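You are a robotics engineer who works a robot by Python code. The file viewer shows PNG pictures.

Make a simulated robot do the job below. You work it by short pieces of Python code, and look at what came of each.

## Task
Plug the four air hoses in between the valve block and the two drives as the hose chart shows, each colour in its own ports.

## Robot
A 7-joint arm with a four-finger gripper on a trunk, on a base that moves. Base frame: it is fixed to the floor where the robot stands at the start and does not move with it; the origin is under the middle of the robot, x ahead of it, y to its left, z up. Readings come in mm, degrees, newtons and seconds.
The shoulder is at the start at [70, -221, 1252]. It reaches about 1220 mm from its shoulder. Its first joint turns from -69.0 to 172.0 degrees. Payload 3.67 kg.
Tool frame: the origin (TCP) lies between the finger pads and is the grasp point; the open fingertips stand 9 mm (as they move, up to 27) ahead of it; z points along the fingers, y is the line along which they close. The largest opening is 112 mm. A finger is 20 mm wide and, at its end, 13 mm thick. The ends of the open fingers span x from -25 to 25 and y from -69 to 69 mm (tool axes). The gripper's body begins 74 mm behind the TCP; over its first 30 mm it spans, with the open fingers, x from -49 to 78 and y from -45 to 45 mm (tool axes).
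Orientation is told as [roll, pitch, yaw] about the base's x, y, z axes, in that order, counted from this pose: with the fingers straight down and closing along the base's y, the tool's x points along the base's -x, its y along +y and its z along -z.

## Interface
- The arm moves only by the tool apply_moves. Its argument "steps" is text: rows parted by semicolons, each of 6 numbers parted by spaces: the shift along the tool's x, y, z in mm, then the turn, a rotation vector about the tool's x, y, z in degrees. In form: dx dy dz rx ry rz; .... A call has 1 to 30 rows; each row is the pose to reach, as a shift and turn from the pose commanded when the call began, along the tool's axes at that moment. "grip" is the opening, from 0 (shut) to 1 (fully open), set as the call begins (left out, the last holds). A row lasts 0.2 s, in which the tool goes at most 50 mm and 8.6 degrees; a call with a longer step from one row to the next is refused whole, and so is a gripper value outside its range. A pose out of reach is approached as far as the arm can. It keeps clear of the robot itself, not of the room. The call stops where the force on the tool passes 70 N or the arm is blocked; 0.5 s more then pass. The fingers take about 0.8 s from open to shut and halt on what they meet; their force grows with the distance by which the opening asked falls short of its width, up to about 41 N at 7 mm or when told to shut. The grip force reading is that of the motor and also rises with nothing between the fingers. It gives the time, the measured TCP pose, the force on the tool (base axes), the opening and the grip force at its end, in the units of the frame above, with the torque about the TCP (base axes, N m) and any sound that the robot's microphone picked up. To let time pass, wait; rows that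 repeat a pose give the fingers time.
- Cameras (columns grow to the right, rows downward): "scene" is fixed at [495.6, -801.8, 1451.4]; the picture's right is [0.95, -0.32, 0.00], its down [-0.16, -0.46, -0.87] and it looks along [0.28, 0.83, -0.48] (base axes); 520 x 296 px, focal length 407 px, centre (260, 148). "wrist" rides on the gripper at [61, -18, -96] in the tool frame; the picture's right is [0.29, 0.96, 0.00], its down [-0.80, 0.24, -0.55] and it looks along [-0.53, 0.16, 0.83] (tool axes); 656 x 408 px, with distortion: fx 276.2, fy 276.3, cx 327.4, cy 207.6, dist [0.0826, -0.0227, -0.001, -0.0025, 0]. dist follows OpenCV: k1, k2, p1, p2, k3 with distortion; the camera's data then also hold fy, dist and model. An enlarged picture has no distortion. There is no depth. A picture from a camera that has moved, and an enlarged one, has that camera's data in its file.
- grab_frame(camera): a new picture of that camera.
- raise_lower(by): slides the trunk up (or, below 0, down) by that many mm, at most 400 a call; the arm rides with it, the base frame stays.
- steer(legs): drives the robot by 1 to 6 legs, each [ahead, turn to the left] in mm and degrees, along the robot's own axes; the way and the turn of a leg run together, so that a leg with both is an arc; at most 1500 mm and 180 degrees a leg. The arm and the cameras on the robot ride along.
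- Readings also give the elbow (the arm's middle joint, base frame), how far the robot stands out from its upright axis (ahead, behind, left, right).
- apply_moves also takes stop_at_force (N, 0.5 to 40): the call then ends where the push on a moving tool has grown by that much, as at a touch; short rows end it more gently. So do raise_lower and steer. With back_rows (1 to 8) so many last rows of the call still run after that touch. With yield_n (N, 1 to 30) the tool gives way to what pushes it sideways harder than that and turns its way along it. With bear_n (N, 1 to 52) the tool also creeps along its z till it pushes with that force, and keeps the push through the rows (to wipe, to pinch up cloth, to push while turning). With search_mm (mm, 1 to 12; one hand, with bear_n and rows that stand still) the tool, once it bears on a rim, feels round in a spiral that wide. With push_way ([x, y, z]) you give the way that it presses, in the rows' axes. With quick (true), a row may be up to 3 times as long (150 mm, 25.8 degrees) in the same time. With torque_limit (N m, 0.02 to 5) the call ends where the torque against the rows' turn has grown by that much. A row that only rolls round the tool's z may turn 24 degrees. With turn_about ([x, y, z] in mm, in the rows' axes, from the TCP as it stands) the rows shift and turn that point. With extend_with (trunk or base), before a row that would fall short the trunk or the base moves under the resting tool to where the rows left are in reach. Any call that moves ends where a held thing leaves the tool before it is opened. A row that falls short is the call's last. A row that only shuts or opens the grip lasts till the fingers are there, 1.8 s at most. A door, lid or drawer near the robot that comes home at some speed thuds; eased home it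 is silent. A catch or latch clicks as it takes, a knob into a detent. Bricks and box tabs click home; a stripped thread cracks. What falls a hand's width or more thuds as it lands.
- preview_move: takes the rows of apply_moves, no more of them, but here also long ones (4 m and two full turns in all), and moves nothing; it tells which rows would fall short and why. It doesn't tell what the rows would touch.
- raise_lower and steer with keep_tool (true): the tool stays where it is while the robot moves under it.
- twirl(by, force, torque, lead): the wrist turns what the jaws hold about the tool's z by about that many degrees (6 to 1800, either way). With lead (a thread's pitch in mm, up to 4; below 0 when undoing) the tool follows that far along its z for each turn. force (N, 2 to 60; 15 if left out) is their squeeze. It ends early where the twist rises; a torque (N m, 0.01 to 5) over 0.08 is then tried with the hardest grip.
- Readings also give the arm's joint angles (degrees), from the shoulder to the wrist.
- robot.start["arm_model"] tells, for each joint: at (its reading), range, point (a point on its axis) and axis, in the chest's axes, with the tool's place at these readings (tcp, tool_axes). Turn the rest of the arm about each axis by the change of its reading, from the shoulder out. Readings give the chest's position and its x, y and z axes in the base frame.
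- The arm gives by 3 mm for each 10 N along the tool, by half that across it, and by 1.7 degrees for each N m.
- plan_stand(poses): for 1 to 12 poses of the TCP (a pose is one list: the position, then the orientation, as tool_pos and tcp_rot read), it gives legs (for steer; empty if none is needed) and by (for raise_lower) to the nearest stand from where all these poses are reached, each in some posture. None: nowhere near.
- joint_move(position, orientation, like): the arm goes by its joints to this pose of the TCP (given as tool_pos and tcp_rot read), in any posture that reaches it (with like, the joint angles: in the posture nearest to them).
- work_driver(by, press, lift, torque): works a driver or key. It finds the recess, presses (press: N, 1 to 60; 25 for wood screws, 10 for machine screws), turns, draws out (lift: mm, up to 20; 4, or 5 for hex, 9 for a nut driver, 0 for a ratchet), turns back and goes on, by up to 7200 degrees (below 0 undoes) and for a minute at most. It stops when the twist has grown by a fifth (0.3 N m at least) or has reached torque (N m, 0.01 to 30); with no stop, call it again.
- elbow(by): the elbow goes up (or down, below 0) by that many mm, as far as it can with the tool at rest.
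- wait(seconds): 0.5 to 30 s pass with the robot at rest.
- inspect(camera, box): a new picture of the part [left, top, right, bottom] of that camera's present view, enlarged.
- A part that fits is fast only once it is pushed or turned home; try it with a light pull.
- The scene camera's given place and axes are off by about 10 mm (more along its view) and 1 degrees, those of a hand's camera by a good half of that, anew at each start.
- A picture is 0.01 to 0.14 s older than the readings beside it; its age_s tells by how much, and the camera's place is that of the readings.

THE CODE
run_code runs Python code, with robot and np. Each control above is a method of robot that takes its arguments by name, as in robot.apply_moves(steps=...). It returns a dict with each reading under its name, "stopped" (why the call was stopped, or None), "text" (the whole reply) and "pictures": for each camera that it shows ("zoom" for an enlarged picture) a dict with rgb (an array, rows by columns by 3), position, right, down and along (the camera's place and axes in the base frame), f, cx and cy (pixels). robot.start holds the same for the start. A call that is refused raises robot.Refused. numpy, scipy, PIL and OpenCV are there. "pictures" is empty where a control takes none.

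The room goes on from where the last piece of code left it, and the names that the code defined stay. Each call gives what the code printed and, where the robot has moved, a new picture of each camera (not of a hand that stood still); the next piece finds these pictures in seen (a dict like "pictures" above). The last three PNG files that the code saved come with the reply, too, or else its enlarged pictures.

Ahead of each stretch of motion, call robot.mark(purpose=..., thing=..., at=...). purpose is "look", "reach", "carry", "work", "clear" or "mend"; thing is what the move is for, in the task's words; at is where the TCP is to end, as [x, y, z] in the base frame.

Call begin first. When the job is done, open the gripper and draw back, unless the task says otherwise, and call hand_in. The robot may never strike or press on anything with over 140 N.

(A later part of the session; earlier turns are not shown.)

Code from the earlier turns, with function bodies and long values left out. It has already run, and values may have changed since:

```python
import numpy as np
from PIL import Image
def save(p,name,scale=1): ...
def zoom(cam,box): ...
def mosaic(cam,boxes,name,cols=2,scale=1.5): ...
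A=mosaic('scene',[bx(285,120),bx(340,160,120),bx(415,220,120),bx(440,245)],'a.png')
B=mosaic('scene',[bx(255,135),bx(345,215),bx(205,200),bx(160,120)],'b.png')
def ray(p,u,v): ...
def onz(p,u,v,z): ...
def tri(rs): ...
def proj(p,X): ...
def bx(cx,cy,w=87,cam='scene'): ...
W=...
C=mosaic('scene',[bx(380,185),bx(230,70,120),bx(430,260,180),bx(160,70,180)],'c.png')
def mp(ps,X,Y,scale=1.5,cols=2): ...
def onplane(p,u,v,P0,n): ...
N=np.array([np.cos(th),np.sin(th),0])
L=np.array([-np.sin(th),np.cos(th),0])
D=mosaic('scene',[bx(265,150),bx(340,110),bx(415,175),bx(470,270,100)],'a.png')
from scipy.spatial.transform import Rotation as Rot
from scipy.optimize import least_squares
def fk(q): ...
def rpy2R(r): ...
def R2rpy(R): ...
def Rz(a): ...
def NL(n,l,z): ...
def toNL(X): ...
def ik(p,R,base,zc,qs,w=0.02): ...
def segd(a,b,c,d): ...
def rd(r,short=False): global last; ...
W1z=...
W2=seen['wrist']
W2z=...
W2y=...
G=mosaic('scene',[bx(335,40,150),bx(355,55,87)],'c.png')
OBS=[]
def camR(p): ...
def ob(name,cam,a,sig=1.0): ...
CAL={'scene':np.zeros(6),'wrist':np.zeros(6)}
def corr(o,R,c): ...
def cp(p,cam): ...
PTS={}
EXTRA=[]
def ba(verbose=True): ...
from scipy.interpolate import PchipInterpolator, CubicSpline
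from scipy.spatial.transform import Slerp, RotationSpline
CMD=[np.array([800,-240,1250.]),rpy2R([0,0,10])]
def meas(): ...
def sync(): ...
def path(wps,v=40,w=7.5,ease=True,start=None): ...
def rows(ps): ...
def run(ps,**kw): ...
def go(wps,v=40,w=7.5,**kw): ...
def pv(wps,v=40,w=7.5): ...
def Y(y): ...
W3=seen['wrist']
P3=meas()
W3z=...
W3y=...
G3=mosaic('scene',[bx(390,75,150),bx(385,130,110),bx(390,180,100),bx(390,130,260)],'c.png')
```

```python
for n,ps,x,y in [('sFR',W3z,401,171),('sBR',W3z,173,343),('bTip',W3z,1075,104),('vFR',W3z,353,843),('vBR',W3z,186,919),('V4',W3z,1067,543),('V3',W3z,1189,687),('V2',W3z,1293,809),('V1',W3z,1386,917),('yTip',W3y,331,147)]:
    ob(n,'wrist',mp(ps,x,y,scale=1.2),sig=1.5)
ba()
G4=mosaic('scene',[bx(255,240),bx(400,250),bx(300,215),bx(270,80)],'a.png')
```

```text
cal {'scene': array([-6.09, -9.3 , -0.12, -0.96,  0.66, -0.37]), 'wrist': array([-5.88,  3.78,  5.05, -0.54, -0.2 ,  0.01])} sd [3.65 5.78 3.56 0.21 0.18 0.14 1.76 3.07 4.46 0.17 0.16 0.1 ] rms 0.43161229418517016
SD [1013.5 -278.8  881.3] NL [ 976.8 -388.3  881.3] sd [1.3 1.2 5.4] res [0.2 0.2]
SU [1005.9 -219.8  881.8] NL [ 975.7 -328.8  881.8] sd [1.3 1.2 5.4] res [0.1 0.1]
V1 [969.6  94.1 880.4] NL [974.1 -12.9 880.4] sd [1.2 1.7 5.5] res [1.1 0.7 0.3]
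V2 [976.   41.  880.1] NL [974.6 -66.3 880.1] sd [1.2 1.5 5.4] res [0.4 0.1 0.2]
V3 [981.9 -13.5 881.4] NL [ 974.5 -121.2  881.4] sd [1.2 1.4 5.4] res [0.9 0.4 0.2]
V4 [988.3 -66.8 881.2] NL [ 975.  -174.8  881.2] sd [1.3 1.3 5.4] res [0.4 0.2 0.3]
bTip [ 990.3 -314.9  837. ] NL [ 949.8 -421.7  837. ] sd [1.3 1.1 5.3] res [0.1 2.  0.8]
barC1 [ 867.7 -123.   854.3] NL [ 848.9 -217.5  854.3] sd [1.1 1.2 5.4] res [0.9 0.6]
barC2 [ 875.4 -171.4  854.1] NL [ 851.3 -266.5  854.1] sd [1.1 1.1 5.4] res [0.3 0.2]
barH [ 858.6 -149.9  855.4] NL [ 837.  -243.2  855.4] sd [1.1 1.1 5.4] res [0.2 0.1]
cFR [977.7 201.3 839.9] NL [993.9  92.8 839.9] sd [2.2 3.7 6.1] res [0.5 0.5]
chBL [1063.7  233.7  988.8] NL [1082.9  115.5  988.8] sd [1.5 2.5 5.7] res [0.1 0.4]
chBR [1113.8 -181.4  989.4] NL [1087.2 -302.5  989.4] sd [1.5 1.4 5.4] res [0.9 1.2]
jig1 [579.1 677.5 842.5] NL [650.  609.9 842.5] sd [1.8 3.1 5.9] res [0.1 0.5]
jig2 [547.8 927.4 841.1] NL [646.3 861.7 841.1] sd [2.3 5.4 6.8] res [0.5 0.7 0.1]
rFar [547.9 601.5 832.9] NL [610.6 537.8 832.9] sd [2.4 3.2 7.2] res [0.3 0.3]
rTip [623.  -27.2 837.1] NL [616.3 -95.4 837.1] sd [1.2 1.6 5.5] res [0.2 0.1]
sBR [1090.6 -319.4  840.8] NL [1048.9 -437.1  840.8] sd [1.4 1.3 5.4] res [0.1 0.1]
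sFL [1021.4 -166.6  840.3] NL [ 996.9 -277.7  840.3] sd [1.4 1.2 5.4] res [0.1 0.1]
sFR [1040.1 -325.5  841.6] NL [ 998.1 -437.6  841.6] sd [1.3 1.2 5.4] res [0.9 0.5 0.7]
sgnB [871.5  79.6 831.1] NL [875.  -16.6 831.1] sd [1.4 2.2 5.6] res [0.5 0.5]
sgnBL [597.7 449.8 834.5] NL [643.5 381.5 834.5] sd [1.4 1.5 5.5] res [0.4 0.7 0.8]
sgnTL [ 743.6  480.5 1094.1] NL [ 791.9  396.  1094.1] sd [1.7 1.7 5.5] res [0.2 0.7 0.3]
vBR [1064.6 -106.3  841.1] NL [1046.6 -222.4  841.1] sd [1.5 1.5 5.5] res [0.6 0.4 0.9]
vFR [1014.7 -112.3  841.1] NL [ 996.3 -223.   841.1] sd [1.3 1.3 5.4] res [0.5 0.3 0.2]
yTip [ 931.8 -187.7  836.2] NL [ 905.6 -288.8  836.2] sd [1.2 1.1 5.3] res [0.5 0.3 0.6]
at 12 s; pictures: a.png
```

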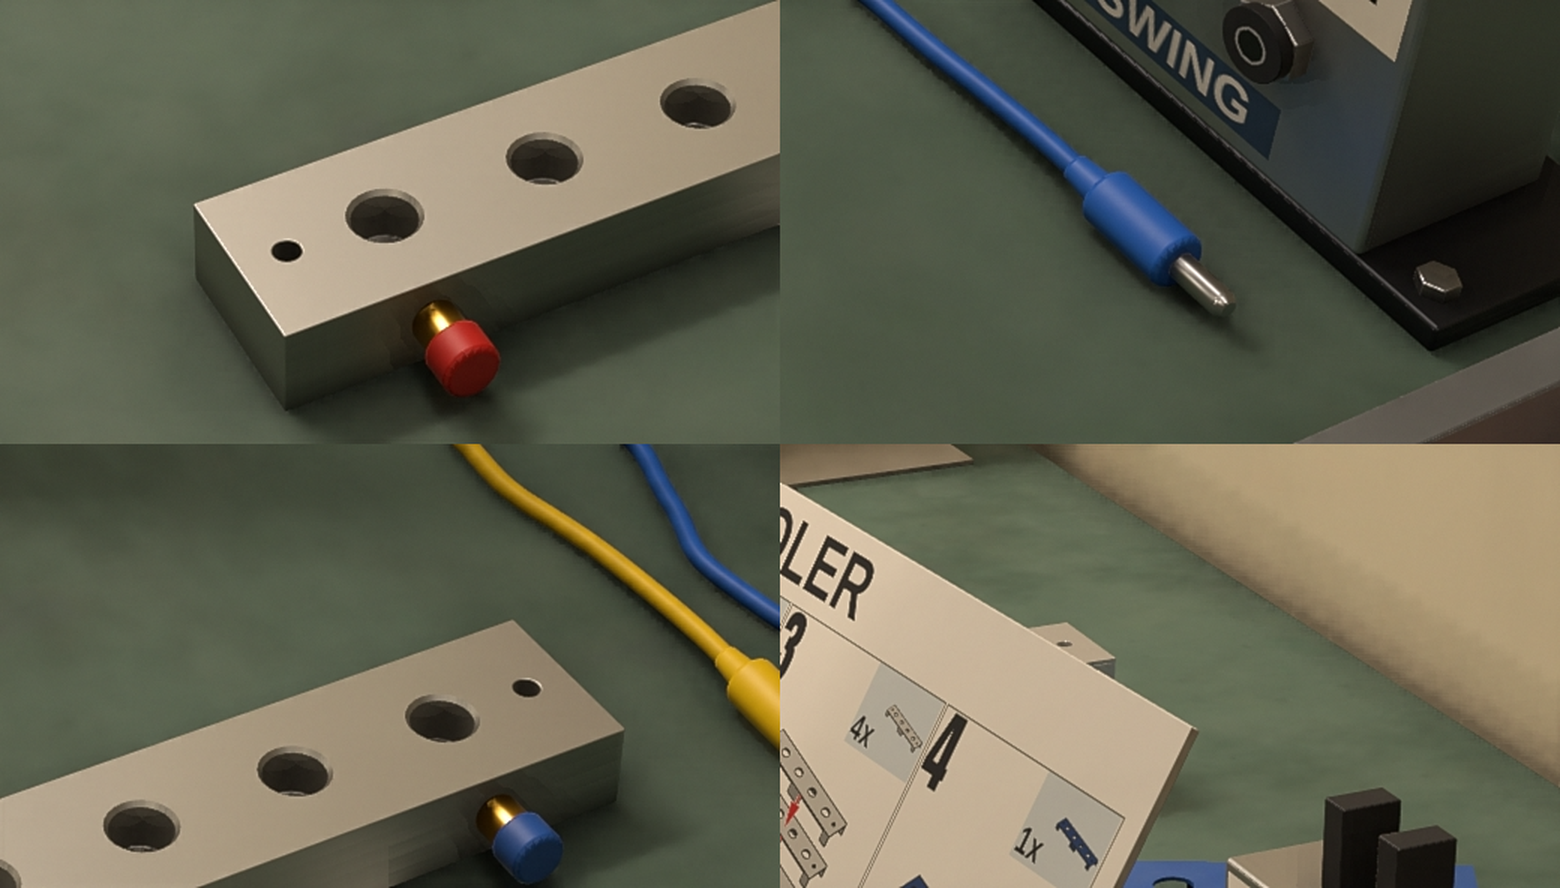

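```python
for n,ps,x,y in [('barH2',G4,286,251),('barA',G4,384,216),('barD',G4,442,718)]: ob(n,'scene',mp(ps,x,y))
for n,ps,x,y in [('barH2',W3y,1472,696),('barA',W3y,1256,802),('barD',W3y,1248,217),('barA',W2y,1279,53),('barD',W2y,1134,427)]: ob(n,'wrist',mp(ps,x,y,scale=1.2),sig=1.5)
ba(False)
def cray(cam,a): return ray(cp(a[0],cam),a[1],a[2])
def totool(X,P): return P[1].T@(X-P[0])
for a,b in [((405,134),(146,798)),((303,102),(322,838)),((232,132),(405,683)),((492,211),(114,624))]:
    X,e=tri([cray('wrist',(W3,*a)),cray('scene',mp(G3,*b))]);print(totool(X,P3),e)
P2=(np.array([800.6,-240.1,1249.6]),rpy2R([0.1,0.2,10]))
for t in [(25,-56,9),(25,56,9),(5,-56,9),(5,56,9),(-5,56,9),(-25,56,9),(-5,-56,9)]:
    X=P2[0]+P2[1]@np.array(t); print(t,proj(cp(W2,'wrist'),X),proj(W2,X),proj(cp(G[0],'scene'),X)*1.5)
Wf=mosaic('wrist',[bx(290,120,110,'wrist'),bx(400,165,110,'wrist')],'a.png',scale=1.2)
save(W2,'b.png',2)
```

```text
cal {'scene': array([-8.39, -4.98, -2.02, -0.68,  0.84, -0.58]), 'wrist': array([-8.72,  3.81,  4.13, -0.74, -0.02,  0.12])} sd [3.28 4.95 3.15 0.16 0.16 0.12 1.8  2.96 4.25 0.17 0.17 0.09] rms 4.007870727554118
[24.3  15.83 14.97] [0.8572863301187025, 0.857286330118509]
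[ 24.91 -26.11  14.33] [0.8646335459926913, 0.8646335459927957]
[ 27.94 -37.8  -35.72] [1.558178213531735, 1.5581782135316062]
[ 22.98  30.15 -31.1 ] [0.673838924161101, 0.6738389241610283]
(25, -56, 9) [213.52  75.79] [194.07  96.11] [395.51 444.64]
(25, 56, 9) [501.02 163.82] [472.44 178.77] [178.29 332.76]
(5, -56, 9) [210.89 132.5 ] [193.02 148.4 ] [450.22 433.53]
(5, 56, 9) [471.53 203.88] [447.01 216.13] [229.07 324.39]
(-5, 56, 9) [458.92 221.18] [436.02 232.45] [253.99 320.29]
(-25, 56, 9) [436.97 251.62] [416.71 261.43] [302.91 312.23]
(-5, -56, 9) [209.61 156.32] [192.39 170.66] [476.99 428.09]
at 12 s; pictures: a.png, b.png
```

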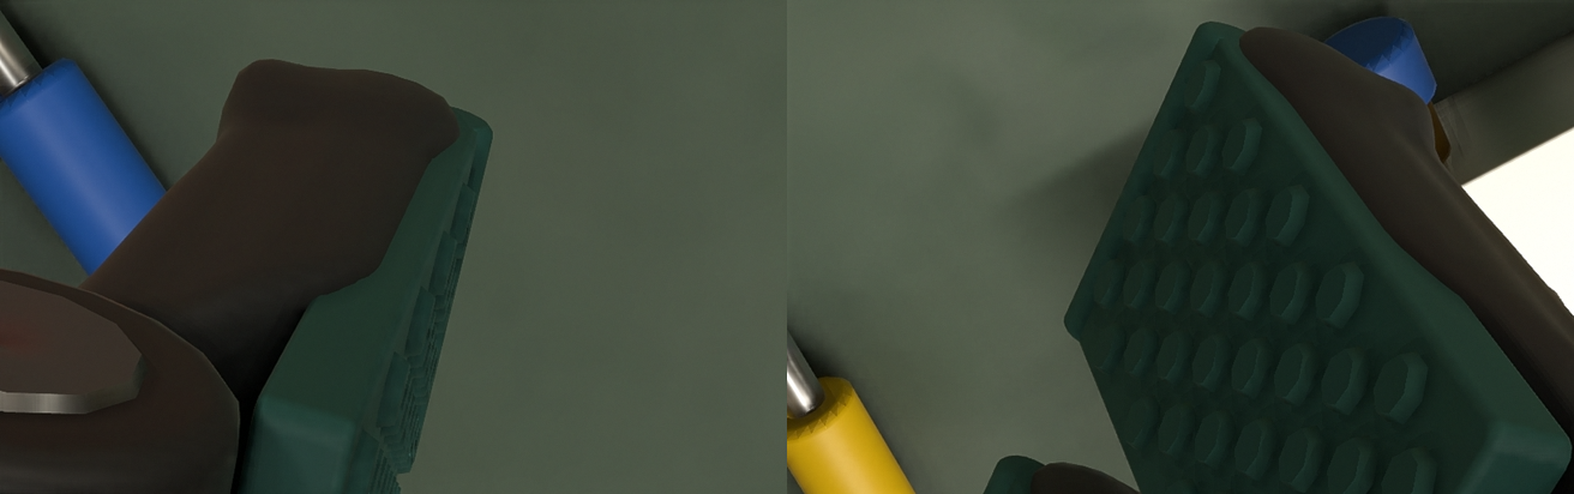

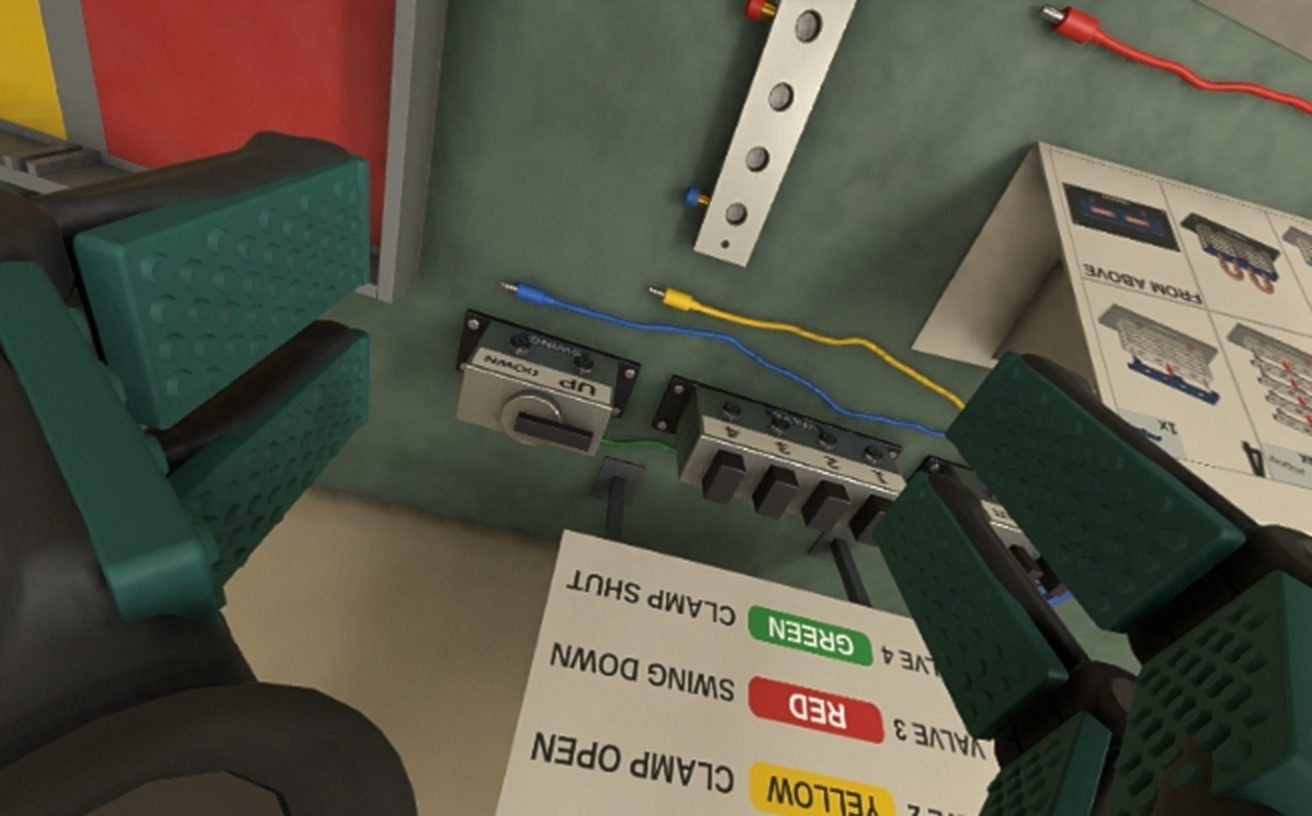

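```python
for o in OBS:
    if o['n']=='barD' and o['cam']=='wrist' and np.allclose(o['o'],W3['position']): o['n']='barC'
ob('barC','scene',mp(G4,294,771));ob('barC','wrist',mp(W2y,1178,316,scale=1.2))
anch={'fA':((25,-56,9),(183.5,78.5),(410,410)),'fB':((25,56,9),(502,176),(184,298)),'fC':((5,56,9),(473,215.5),(236,290)),'fD':((-5,56,9),(459,236),(260,286)),'fE':((-25,56,9),(439,266),(310,279))}
for n,(t,w,s) in anch.items():
    ob(n,'wrist',(W2,*w),sig=1.5);ob(n,'scene',mp(G,*s),sig=2)
    X=P2[0]+P2[1]@np.array(t); EXTRA.append(lambda P,n=n,X=X:(P[n]-X)/1.0)
ob('gA','wrist',mp(Wf,1212,22,scale=1.2),sig=8);ob('gA','scene',mp(G3,146,798),sig=2)
ob('gB','wrist',mp(Wf,490,122,scale=1.2),sig=8);ob('gB','scene',mp(G3,322,838),sig=2)
EXTRA.append(lambda P:(totool(P['gA'],P3)[1]+totool(P['gB'],P3)[1])/1.0)
ba()
for n in anch: print(n,totool(PTS[n],P2))
for n in('gA','gB'): print(n,totool(PTS[n],P3))
```

```text
cal {'scene': array([-9.39,  1.87,  4.4 , -0.87,  0.73, -0.43]), 'wrist': array([-3.21, -0.52, 13.48, -0.29, -0.32,  0.1 ])} sd [1.49 1.71 1.51 0.11 0.09 0.08 0.57 0.57 0.88 0.08 0.08 0.09] rms 0.4862197439841743
SD [1012.3 -277.8  869.8] NL [ 975.7 -387.2  869.8] sd [0.8 0.7 1.4] res [0.1 0.1]
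SU [1004.8 -218.7  870.3] NL [ 974.7 -327.6  870.3] sd [0.8 0.8 1.5] res [0.2 0.1]
V1 [968.5  95.2 869.1] NL [973.1 -11.6 869.1] sd [0.8 1.5 1.5] res [1.4 1.  0.6]
V2 [974.8  42.1 869. ] NL [973.6 -65.2 869. ] sd [0.8 1.3 1.4] res [0.5 0.3 0.3]
V3 [980.5 -12.5 870.5] NL [ 973.3 -120.   870.5] sd [0.7 1.2 1.4] res [1.  0.6 0.1]
V4 [986.9 -65.7 870.2] NL [ 973.7 -173.6  870.2] sd [0.7 1.1 1.4] res [0.1 0.1 0.1]
bTip [ 988.8 -314.2  825.6] NL [ 948.3 -420.8  825.6] sd [0.6 0.6 1.4] res [0.2 2.1 1. ]
barA [ 701.2 -172.3  842.4] NL [ 678.1 -248.2  842.4] sd [0.6 0.6 0.9] res [0.4 0.2 0.3]
barC [ 788.4 -158.6  842.5] NL [ 766.2 -244.2  842.5] sd [0.5 0.7 1.1] res [0.2 0.4 0.3]
barC1 [ 866.6 -121.2  842.2] NL [ 848.  -215.6  842.2] sd [0.6 0.9 1.4] res [0.9 0.7]
barC2 [ 874.2 -169.8  842. ] NL [ 850.3 -264.8  842. ] sd [0.6 0.8 1.3] res [0.2 0.2]
barD [ 831.7 -152.3  843.1] NL [ 810.  -242.6  843.1] sd [0.7 1.1 1.5] res [0.2 0.2]
barH [ 857.5 -148.1  843.3] NL [ 836.1 -241.3  843.3] sd [0.6 0.8 1.3] res [0.2 0.2]
barH2 [ 675.4 -176.2  842.2] NL [ 652.  -249.2  842.2] sd [0.7 0.7 1. ] res [0.5 0.3]
cFR [975.8 200.7 830.1] NL [992.   92.4 830.1] sd [1.7 3.1 2.9] res [0. 0.]
chBL [1062.2  234.7  978.3] NL [1081.5  116.7  978.3] sd [1.4 2.2 1.7] res [0.1 0.2]
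chBR [1112.8 -180.4  978.3] NL [1086.2 -301.4  978.3] sd [1.2 1.  1.4] res [0.9 1.1]
fA [ 785.9 -299.9 1240.4] NL [ 748.2 -384.4 1240.4] sd [0.6 0.7 0.7] res [0.1 0.4]
fB [ 766.6 -189.2 1240.9] NL [ 741.2 -272.2 1240.9] sd [0.6 0.8 0.8] res [0.6 1.2]
fC [ 785.4 -185.7 1240.8] NL [ 760.2 -270.8 1240.8] sd [0.6 0.8 0.8] res [0.3 0.3]
fD [ 795.7 -183.7 1240.9] NL [ 770.7 -269.9 1240.9] sd [0.7 0.8 0.8] res [0.4 0.7]
fE [ 814.7 -179.8 1240.7] NL [ 790.  -268.1 1240.7] sd [0.7 0.9 0.8] res [1.  0.3]
gA [ 874.3 -272.8  985.9] NL [ 839.1 -367.1  985.9] sd [0.6 0.9 1.4] res [0.2 0.7]
gB [ 906.2 -299.6  985.8] NL [ 867.8 -397.2  985.8] sd [0.7 0.8 1.5] res [0. 1.]
jig1 [577.5 677.4 832.3] NL [648.3 609.9 832.3] sd [1.5 2.9 2.2] res [0.2 0.6]
jig2 [546.4 925.6 831.6] NL [644.7 860.  831.6] sd [2.  4.6 3.4] res [0.5 0.6 0.4]
rFar [546.  601.1 824.5] NL [608.7 537.6 824.5] sd [2. 3. 5.] res [0.2 0.1]
rTip [621.  -24.1 824.3] NL [614.6 -92.1 824.3] sd [0.7 1.1 1.3] res [1.5 0.9]
sBR [1089.1 -319.   830. ] NL [1047.6 -436.6  830. ] sd [0.9 0.7 1.5] res [0.3 0.2]
sFL [1020.  -165.7  829.1] NL [ 995.7 -276.6  829.1] sd [0.9 0.9 1.6] res [0. 0.]
sFR [1038.7 -324.9  830.4] NL [ 996.8 -437.   830.4] sd [0.7 0.6 1.4] res [1.  0.7 1.1]
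sgnB [870.5  81.4 819.5] NL [874.2 -14.7 819.5] sd [1.  2.  2.1] res [0.3 0.3]
sgnBL [596.1 450.4 823.8] NL [641.9 382.3 823.8] sd [1.1 1.2 1.5] res [0.3 0.6 0.2]
sgnTL [ 741.6  480.9 1083.8] NL [ 789.9  396.6 1083.8] sd [1.3 1.3 1.4] res [0.3 0.7 0.3]
vBR [1063.1 -105.6  830.3] NL [1045.1 -221.6  830.3] sd [1.  1.2 1.8] res [0.6 0.3 0.9]
vFR [1013.3 -111.4  830.1] NL [ 995.  -221.9  830.1] sd [0.8 1.1 1.6] res [0.3 0.4 0.3]
yTip [ 930.3 -186.4  824.8] NL [ 904.2 -287.4  824.8] sd [0.6 0.7 1.4] res [1.1 0.6 1.4]
fA [ 24.83 -56.38   9.18]
fB [24.61 56.02  8.9 ]
fC [ 5.53 56.17  8.91]
fD [-4.95 56.36  8.75]
fE [-24.35  56.91   8.94]
gA [25.09 19.86 26.12]
gB [ 25.06 -21.74  26.29]
at 12 s; pictures: none, as the robot has not moved
```

```python
ZT=817.3; ZP=ZT+8
def oz(cam,a,z=None):
    o,d=cray(cam,a); z=ZP if z is None else z
    return o+d*(z-o[2])/d[2]
m2=lambda ps,x,y:mp(ps,x,y,scale=1.2)
for n,a in [('b tip',m2(W2z,199,1)),('b front',m2(W2z,252,15)),('b rear',m2(W2z,339,43)),('b relief',m2(W2z,374,55)),('b hose',m2(W2z,480,88)),
 ('b3 tip',m2(W3z,1075,104)),('b3 front',m2(W3z,1162,230)),('b3 e1',m2(W3z,1116,263)),('b3 e2',m2(W3z,1211,200)),('b3 e3',m2(W3z,1227,411)),('b3 e4',m2(W3z,1305,326)),('pin e1',m2(W3z,1100,185)),('pin e2',m2(W3z,1142,155)),
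 ('y tip',m2(W3y,331,147)),('y f1',m2(W3y,338,250)),('y f2',m2(W3y,420,205)),('y r1',m2(W3y,413,371)),('y r2',m2(W3y,491,325)),('y rel',m2(W3y,483,397))]:
    print(n,toNL(oz('wrist',a)).round(1))
for n,a in [('b tip',mp(G4,1229,309)),('b front',mp(G4,1178,260)),('b rear',mp(G4,1108,193)),('bF tip',mp(B,513,196)),('bF front',mp(B,532,214)),('bF rear',mp(B,562,242)),('g tip',mp(A,1303,595)),('g front',mp(A,1250,556)),('r tip',mp(B,376,774)),('r front',mp(B,352,734)),('r rear',mp(B,324,683))]:
    print(n,toNL(oz('scene',a)).round(1))
for n,a in [('CO',mp(A,328,220)),('CS',mp(A,408,289))]: print(n,toNL(oz('scene',a,869.7)))
print('signTR',toNL(oz('scene',mp(G4,1197,729),1083)))
for n,a in [('swing top',mp(A,490,668)),('valve top',mp(A,1313,275))]:
    o,d=cray('scene',a); print(n,toNL(o+d*((987-o@N)/(d@N))))
```

```text
b tip [ 949.4 -420.4  825.3]
b front [ 948.2 -405.1  825.3]
b rear [ 947.9 -379.4  825.3]
b relief [ 947.9 -368.9  825.3]
b hose [ 947.1 -336.8  825.3]
b3 tip [ 948.2 -421.   825.3]
b3 front [ 948.5 -404.   825.3]
b3 e1 [ 956.3 -403.8  825.3]
b3 e2 [ 940.8 -403.8  825.3]
b3 e3 [ 956.  -381.7  825.3]
b3 e4 [ 940.  -385.4  825.3]
pin e1 [ 951.8 -412.1  825.3]
pin e2 [ 944.8 -412.3  825.3]
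y tip [ 903.8 -287.2  825.3]
y f1 [ 911.4 -270.7  825.3]
y f2 [ 896.5 -271.5  825.3]
y r1 [ 911.5 -244.5  825.3]
y r2 [ 896.5 -246.2  825.3]
y rel [ 903.8 -234.1  825.3]
b tip [ 949.2 -420.4  825.3]
b front [ 949.5 -403.1  825.3]
b rear [ 949.8 -378.5  825.3]
bF tip [943.9 212.  825.3]
bF front [943.9 196.5 825.3]
bF rear [944.  172.8 825.3]
g tip [1097.6 -413.1  825.3]
g front [1097.  -396.9  825.3]
r tip [614.7 -94.  825.3]
r front [614.3 -74.9 825.3]
r rear [614.4 -50.1 825.3]
CO [971.25 201.24 869.7 ]
CS [971.12 140.94 869.7 ]
signTR [ 833.25  -18.26 1083.  ]
swing top [ 987.   -421.68  918.93]
valve top [ 987.   -203.31  915.59]
at 12 s; pictures: none, as the robot has not moved
```

```python
TH=6.3; TIPZ=26.5
def ori(yaw,roll=0,pitch=0):
    # roll about the tool's x (plug axis), pitch about the tool's y
    return Y(yaw)@Rot.from_euler('x',roll,degrees=True).as_matrix()@Rot.from_euler('y',pitch,degrees=True).as_matrix()
def tipose(n,l,h,R,back=0): return (NL(n,l,ZT+h)-R[:,2]*(TIPZ+back),R)
Rg=ori(TH-90,-15); print(toNL(Rg[:,2]),toNL(Rg[:,0]))
hov=tipose(946,-376,8.5,Rg,back=70)
pv([hov,tipose(946,-376,8.5,Rg)],w=8.3)
r=go([hov],w=8.3,grip=28/112)
Z=mosaic('scene',[bx(400,225,110),bx(390,170,220)],'a.png')
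```

```text
[ 0.26 -0.   -0.97] [0. 1. 0.]
20 every row is in reach
t 16.0 pos [957.8, -273.1, 919.5] NL [ 922.  -376.6  919.5] rot [14.9, 0.1, -83.9] F [-0.4, 0.2, 0.5] M [-0.03, 0.0, 0.01] w 27.5 gf 0.1 stop None
   q [121.4, 32.5, -16.7, 97.6, 37.6, -5.3, 35.3] elbow [713.8, -253.8, 1578.9]
    ["joints allow a turn about the tool's z of: [170.0, -310.0]"]
   err NL [ 1.  -0.6  0.5] rot [ 0.09  0.11 -0.2 ]
at 16 s; pictures: scene, wrist, a.png
```

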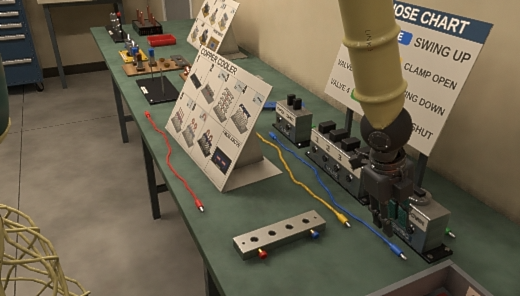

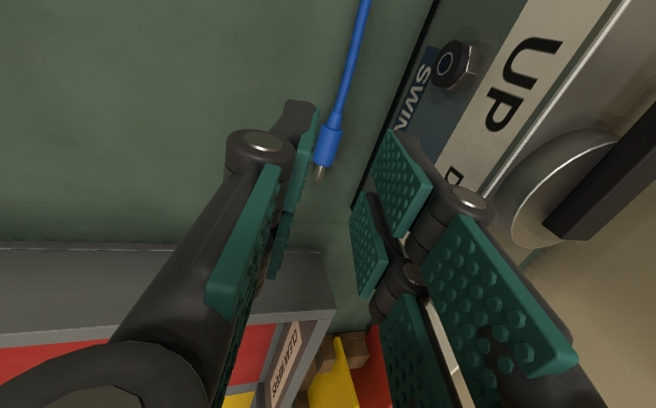

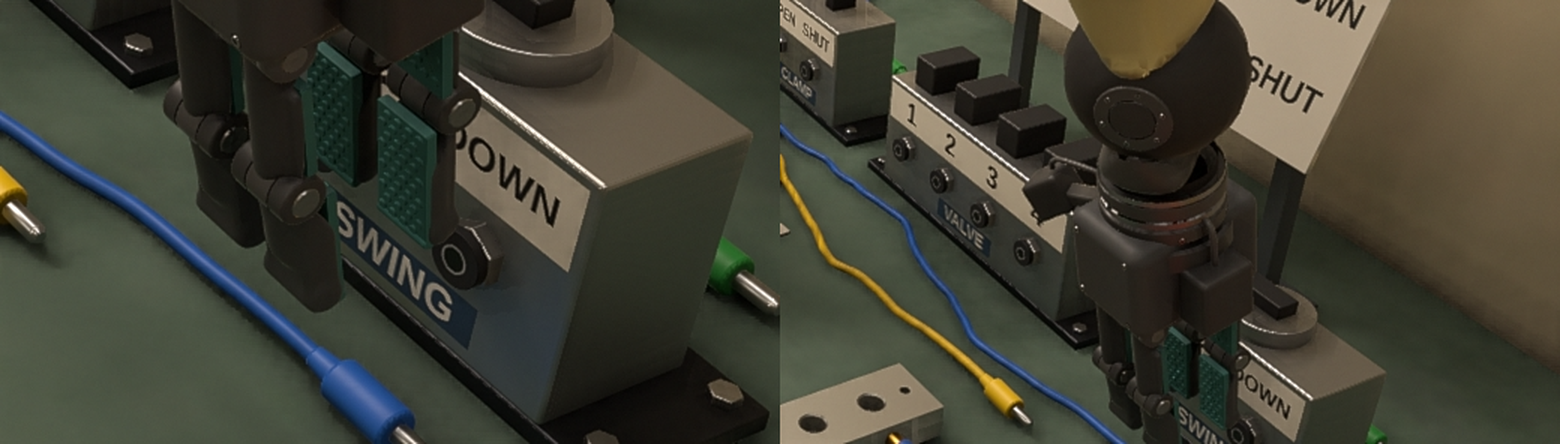

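```python
W4=seen['wrist'];P4=meas()
W4z=mosaic('wrist',[bx(330,150,110,'wrist'),bx(450,70,110,'wrist')],'a.png',scale=1.2)
for n in ('bTip','SU'):
    for i,p in enumerate(W4z): print(n,i,proj(cp(p,'wrist'),PTS[n])*1.2+[787*i,0])
```

```text
bTip 0 [306.98 462.51]
bTip 1 [ 229.54 1032.66]
SU 0 [1200.72 -329.87]
SU 1 [1151.29  215.45]
at 16 s; pictures: a.png
```

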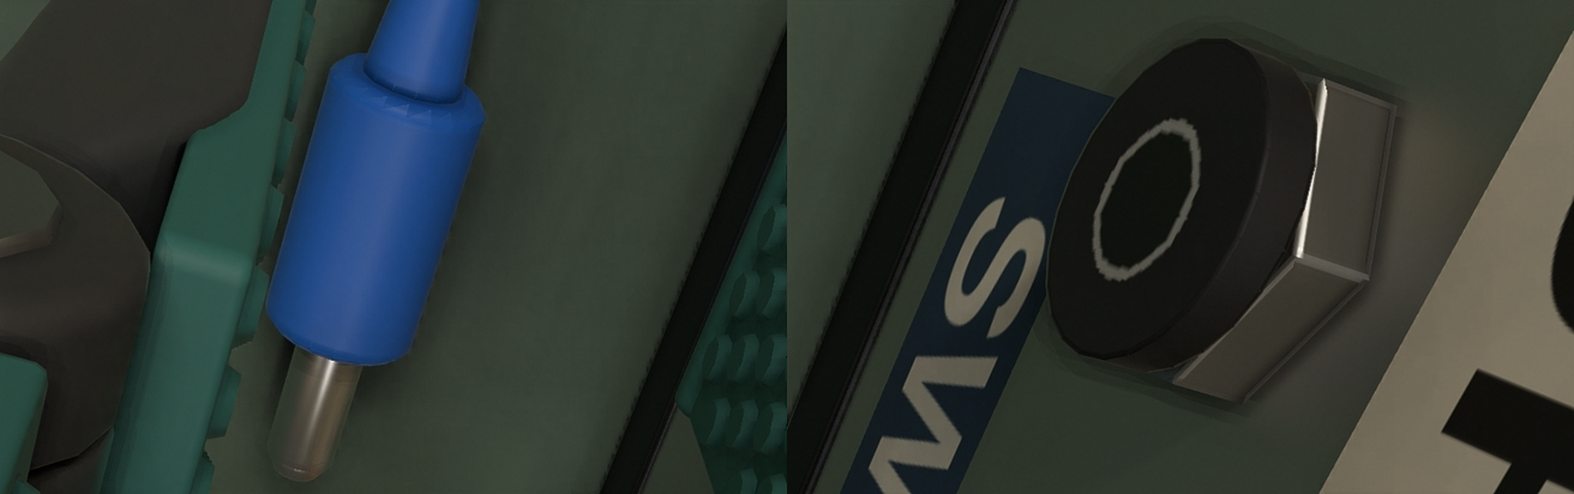

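```python
ob('SU','wrist',m2(W4z,1147,199),sig=8);ob('bTip','wrist',m2(W4z,301,466),sig=8);ba(False)
print(toNL(PTS['SU']),toNL(PTS['bTip']))
wps=[tipose(945.5,-376,9,ori(TH-90,-15)),tipose(941,-376,6.3,ori(TH-90,-9)),tipose(935.5,-376,3.8,ori(TH-90,-4)),tipose(932,-376,2,ori(TH-90,0))]
ps=path(wps[:1],v=20)+path(wps[1:],v=6,w=4,start=wps[0])
r=run(ps)
Z=mosaic('scene',[bx(395,235,87)],'a.png',cols=1)
Wz=mosaic('wrist',[bx(335,190,200,'wrist')],'b.png',cols=1,scale=1.2)
```

```text
cal {'scene': array([-9.23,  1.32,  4.7 , -0.91,  0.71, -0.4 ]), 'wrist': array([-3.03, -0.41, 13.79, -0.26, -0.31,  0.11])} sd [1.27 1.52 1.45 0.09 0.08 0.07 0.4  0.47 0.67 0.05 0.06 0.09] rms 0.49280069294322204
[ 974.74 -327.2   869.65] [ 948.09 -420.66  825.52]
t 18.2 pos [968.2, -270.4, 846.9] NL [ 932.7 -375.   846.9] rot [0.2, 0.1, -84.0] F [1.6, -0.2, 4.7] M [0.0, 0.05, 0.02] w 27.0 gf 0.0 stop None
   q [106.0, 21.6, -22.9, 83.1, 38.0, -27.3, 47.1] elbow [757.4, -140.6, 1483.3]
    ["joints allow a turn about the tool's z of: [140.0, -290.0]"]
   err NL [0.7 1.  1.1] rot [ 0.12 -0.19 -0.3 ]
at 18 s; pictures: scene, wrist, a.png, b.png
```

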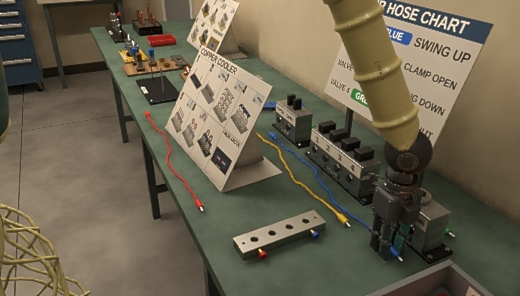

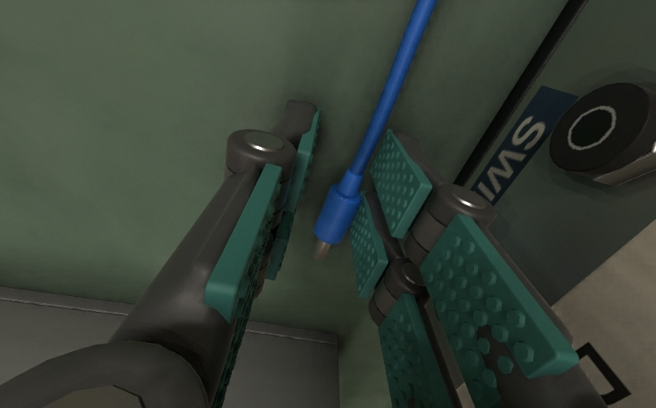

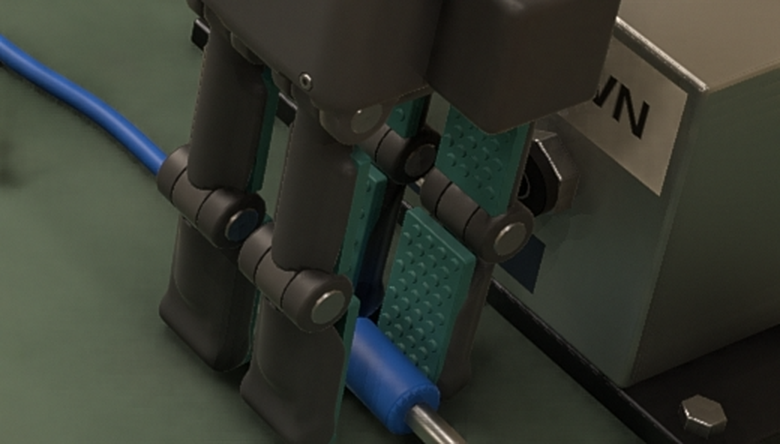

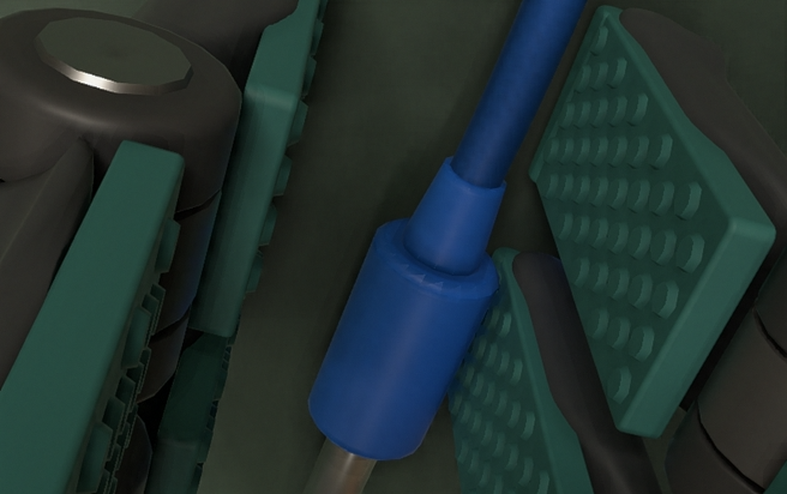

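```python
p=CMD[0]+np.array([0,0,3.]);R=CMD[1]
r=run([(p,R)]*4,grip=0)
Z=mosaic('scene',[bx(395,240,87)],'a.png',cols=1)
Wz=mosaic('wrist',[bx(335,210,140,'wrist')],'b.png',cols=1,scale=1.2)
```

```text
t 19.2 pos [967.3, -271.4, 849.3] NL [ 931.7 -375.9  849.3] rot [0.2, 0.1, -84.0] F [0.5, -0.6, -0.1] M [0.01, 0.01, 0.01] w 14.7 gf 40.5 stop None
   q [106.1, 21.7, -23.0, 83.2, 38.0, -27.3, 47.1] elbow [751.5, -142.4, 1481.9]
    ['mean force: [0.24, 0.14, -0.11]', "joints allow a turn about the tool's z of: [140.0, -290.0]"]
   err NL [-0.3  0.1  0.5] rot [ 0.12 -0.19 -0.3 ]
at 19 s; pictures: scene, wrist, a.png, b.png
```

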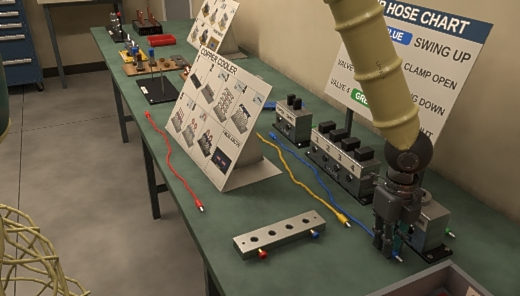

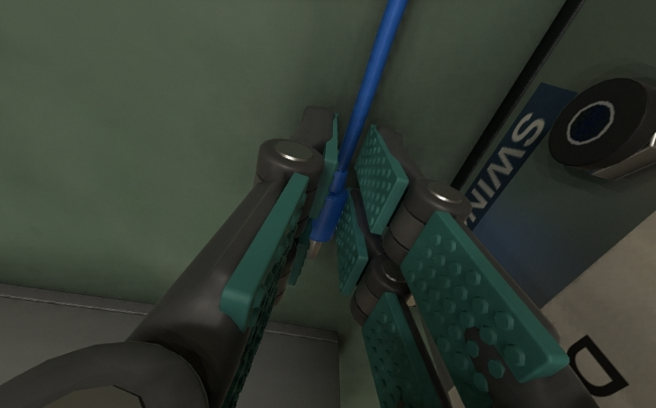

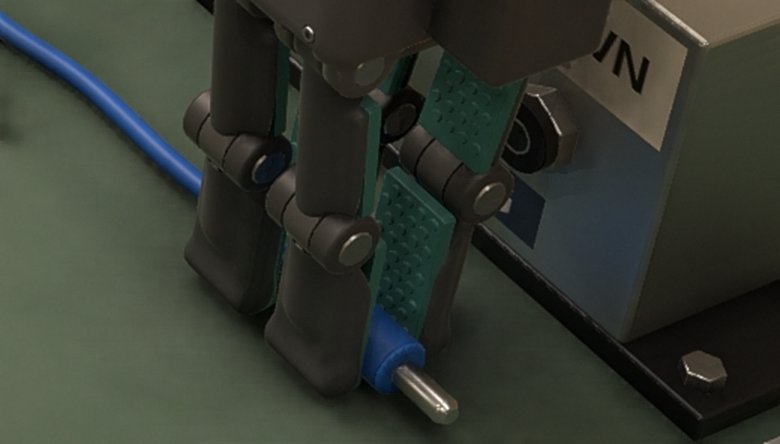

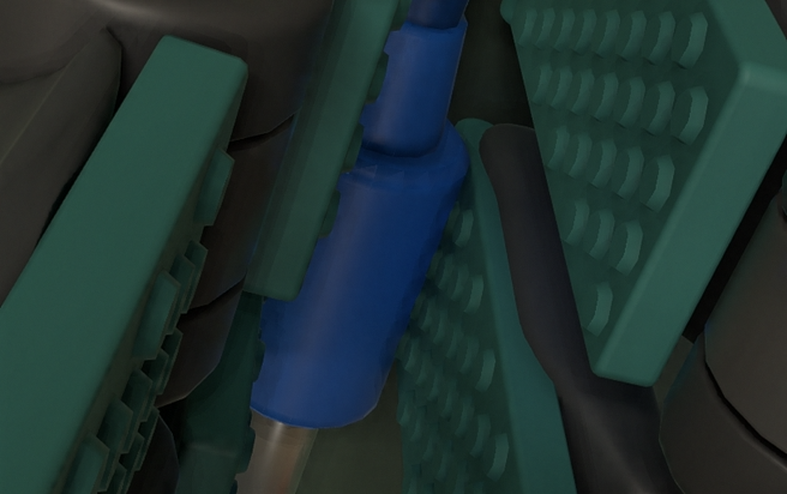

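```python
def intool(cam,a,P=None,y=0):
    P=meas() if P is None else P
    o,d=cray(cam,a); o=totool(o,P); d=P[1].T@d
    return o+d*(y-o[1])/d[1]
print('tip',intool('scene',mp(Z,449,414)),'front',intool('scene',mp(Z,401,373)))
RI=Y(TH)
def port(n): return toNL(PTS[n])
def pre(n,gap,tip=(-45,0,22),R=None,d=(0,0)):
    R=RI if R is None else R
    return (PTS[n]-gap*N+d[0]*L+np.array([0,0,d[1]])-R@np.array(tip,float),R)
tgt=pre('SU',10)
robot.mark(purpose='carry',thing='blue hose',at=list(pre('SU',-16)[0]))
r=go([(NL(922,-370,880),Y(-78)),(NL(905,-340,893),Y(-20)),tgt],v=25,w=8)
def look(n,w=87,ww=110):
    global Z,Wz
    u=proj(cp(robot.start['pictures']['scene'],'scene'),PTS[n]-8*N)
    Z=[zoom('scene',bx(u[0],u[1],w))]
    p=robot.grab_frame(camera='wrist')['pictures']['wrist']
    u=proj(cp(p,'wrist'),PTS[n]-8*N)
    Wz=[zoom('wrist',bx(u[0],u[1],ww,'wrist'))]
    Image.fromarray(Z[0]['rgb']).resize((1560,888),Image.LANCZOS).save('a.png')
    Image.fromarray(Wz[0]['rgb']).resize((1312,Wz[0]['rgb'].shape[0]*2),Image.LANCZOS).save('b.png')
    print('port predicted: scene',proj(cp(Z[0],'scene'),PTS[n])*3,'wrist',proj(cp(Wz[0],'wrist'),PTS[n])*2)
look('SU')
```

```text
tip [-47.22   0.    18.93] front [-31.51   0.    20.32]
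t 22.5 pos [951.1, -224.1, 890.2] NL [ 920.8 -327.1  890.2] rot [0.0, 0.2, 6.0] F [-0.2, 0.7, 0.4] M [0.02, 0.01, -0.02] w 14.7 gf 40.4 stop None
   q [115.1, 28.2, -12.4, 89.8, -0.4, -22.4, -11.4] elbow [737.3, -200.9, 1543.3]
    ["joints allow a turn about the tool's z of: [230.0, -210.0]"]
   err NL [ 1.   0.1 -1.4] rot [-0.02  0.2  -0.3 ]
port predicted: scene [830.41 427.21] wrist [609.65 540.93]
at 22 s; pictures: scene, wrist, a.png, b.png
```

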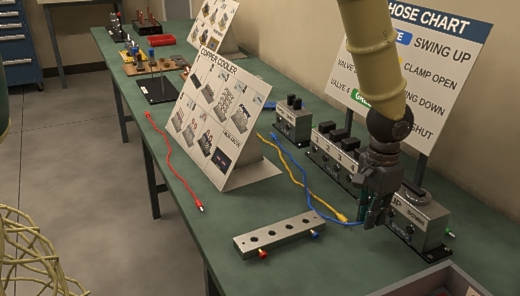

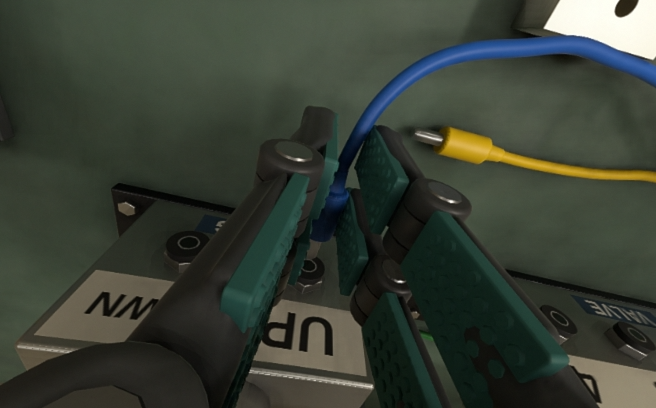

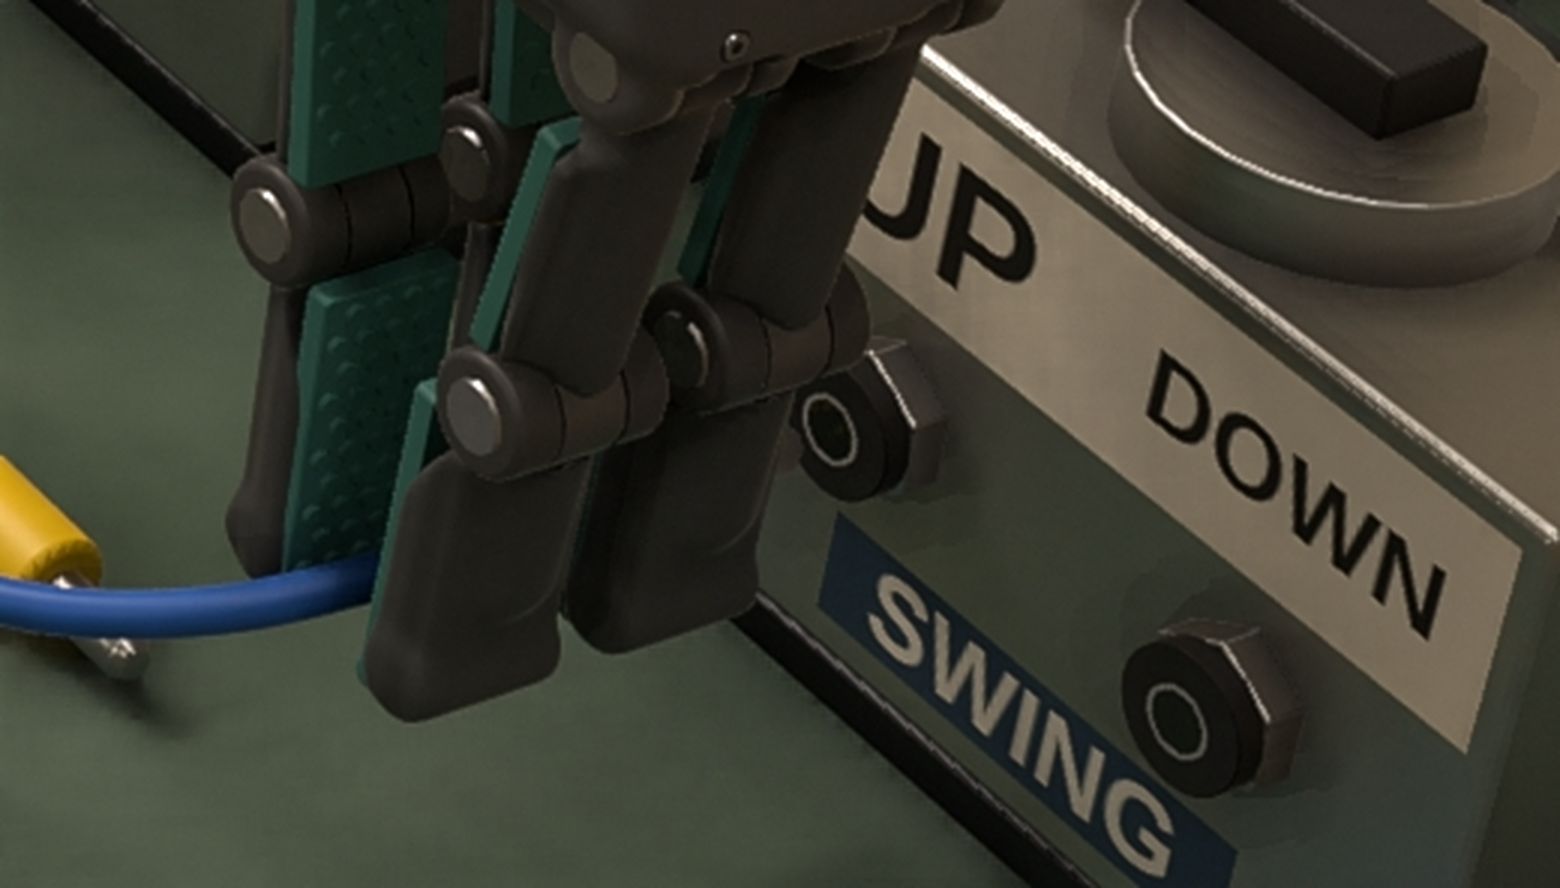

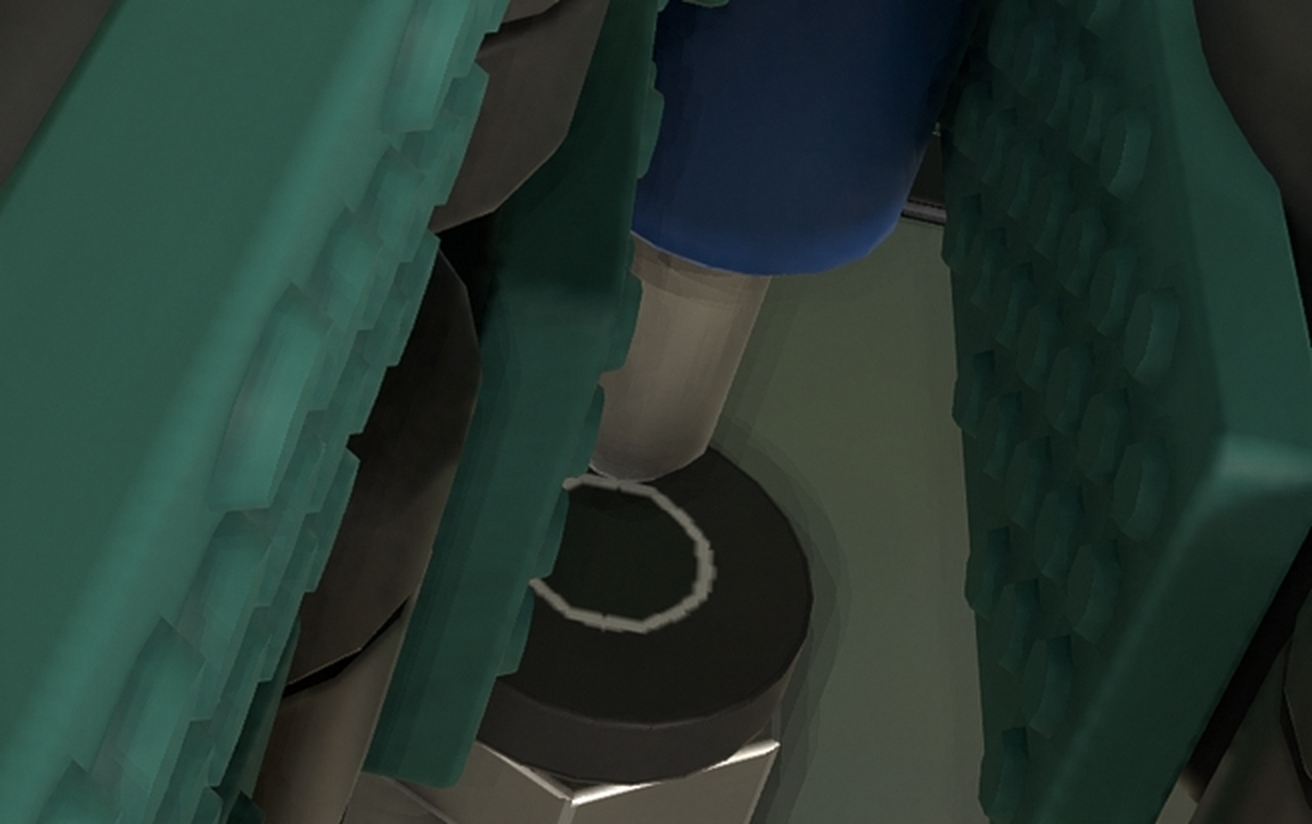

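```python
from PIL import ImageDraw
P5=meas();W5=Wz[0]
ob('SU','wrist',(W5,620/2,555/2),sig=4)
Wy=mosaic('wrist',[bx(188,245,110,'wrist'),bx(600,330,110,'wrist'),bx(130,210,110,'wrist'),bx(330,215,130,'wrist')],'c.png',scale=1.2)
Zg=zoom('scene',bx(395,240,87));Pg=(np.array([967.3,-271.4,849.3]),rpy2R([0.2,0.1,-84]))
def toolray(cam,a,P):
    o,d=cray(cam,a); return totool(o,P),P[1].T@d
for v in (440,455):
    print(tri([toolray('scene',(Zg,449/1.5,414/1.5),Pg),toolray('wrist',(W5,(651+(440-v)*.27)/2,v/2),P5)]))
# silhouette fit
PROF=[(0,2.3),(1.5,3.5),(17,3.5),(17.01,7),(18,8),(42,8)]
def plugpts(tip,ax,n=72):
    ax=np.array(ax,float);ax/=np.linalg.norm(ax);a=np.cross(ax,[0,0.1,1]);a/=np.linalg.norm(a);b=np.cross(ax,a);t=np.linspace(0,2*np.pi,n)
    return [tip-ax*s+r*(np.outer(np.cos(t),a)+np.outer(np.sin(t),b)) for s,r in PROF]
def overlay(p,cam,curves,name,scale=2,col=(255,255,0)):
    im=Image.fromarray(p['rgb']).resize((p['rgb'].shape[1]*scale,p['rgb'].shape[0]*scale),Image.LANCZOS);d=ImageDraw.Draw(im);q=cp(p,cam)
    for c in curves: d.line([tuple(proj(q,x)*scale) for x in c],fill=col,width=1)
    im.save(name)
def ring(X,r):
    t=np.linspace(0,2*np.pi,40); return X+r*(np.outer(np.cos(t),L)+np.outer(np.sin(t),[0,0,1]))
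overlay(W5,'wrist',plugpts(P5[0]+P5[1]@np.array([-46,0,20.5]),-P5[1][:,0])+[ring(PTS['SU'],4.2),ring(PTS['SU'],9.5)],'b.png')
```

```text
(array([-46.83,   0.35,  19.49]), [0.10632585575787741, 0.10632585575791101])
(array([-47.16,   0.16,  19.02]), [0.06671268848190234, 0.06671268848187206])
at 22 s; pictures: c.png, b.png
```

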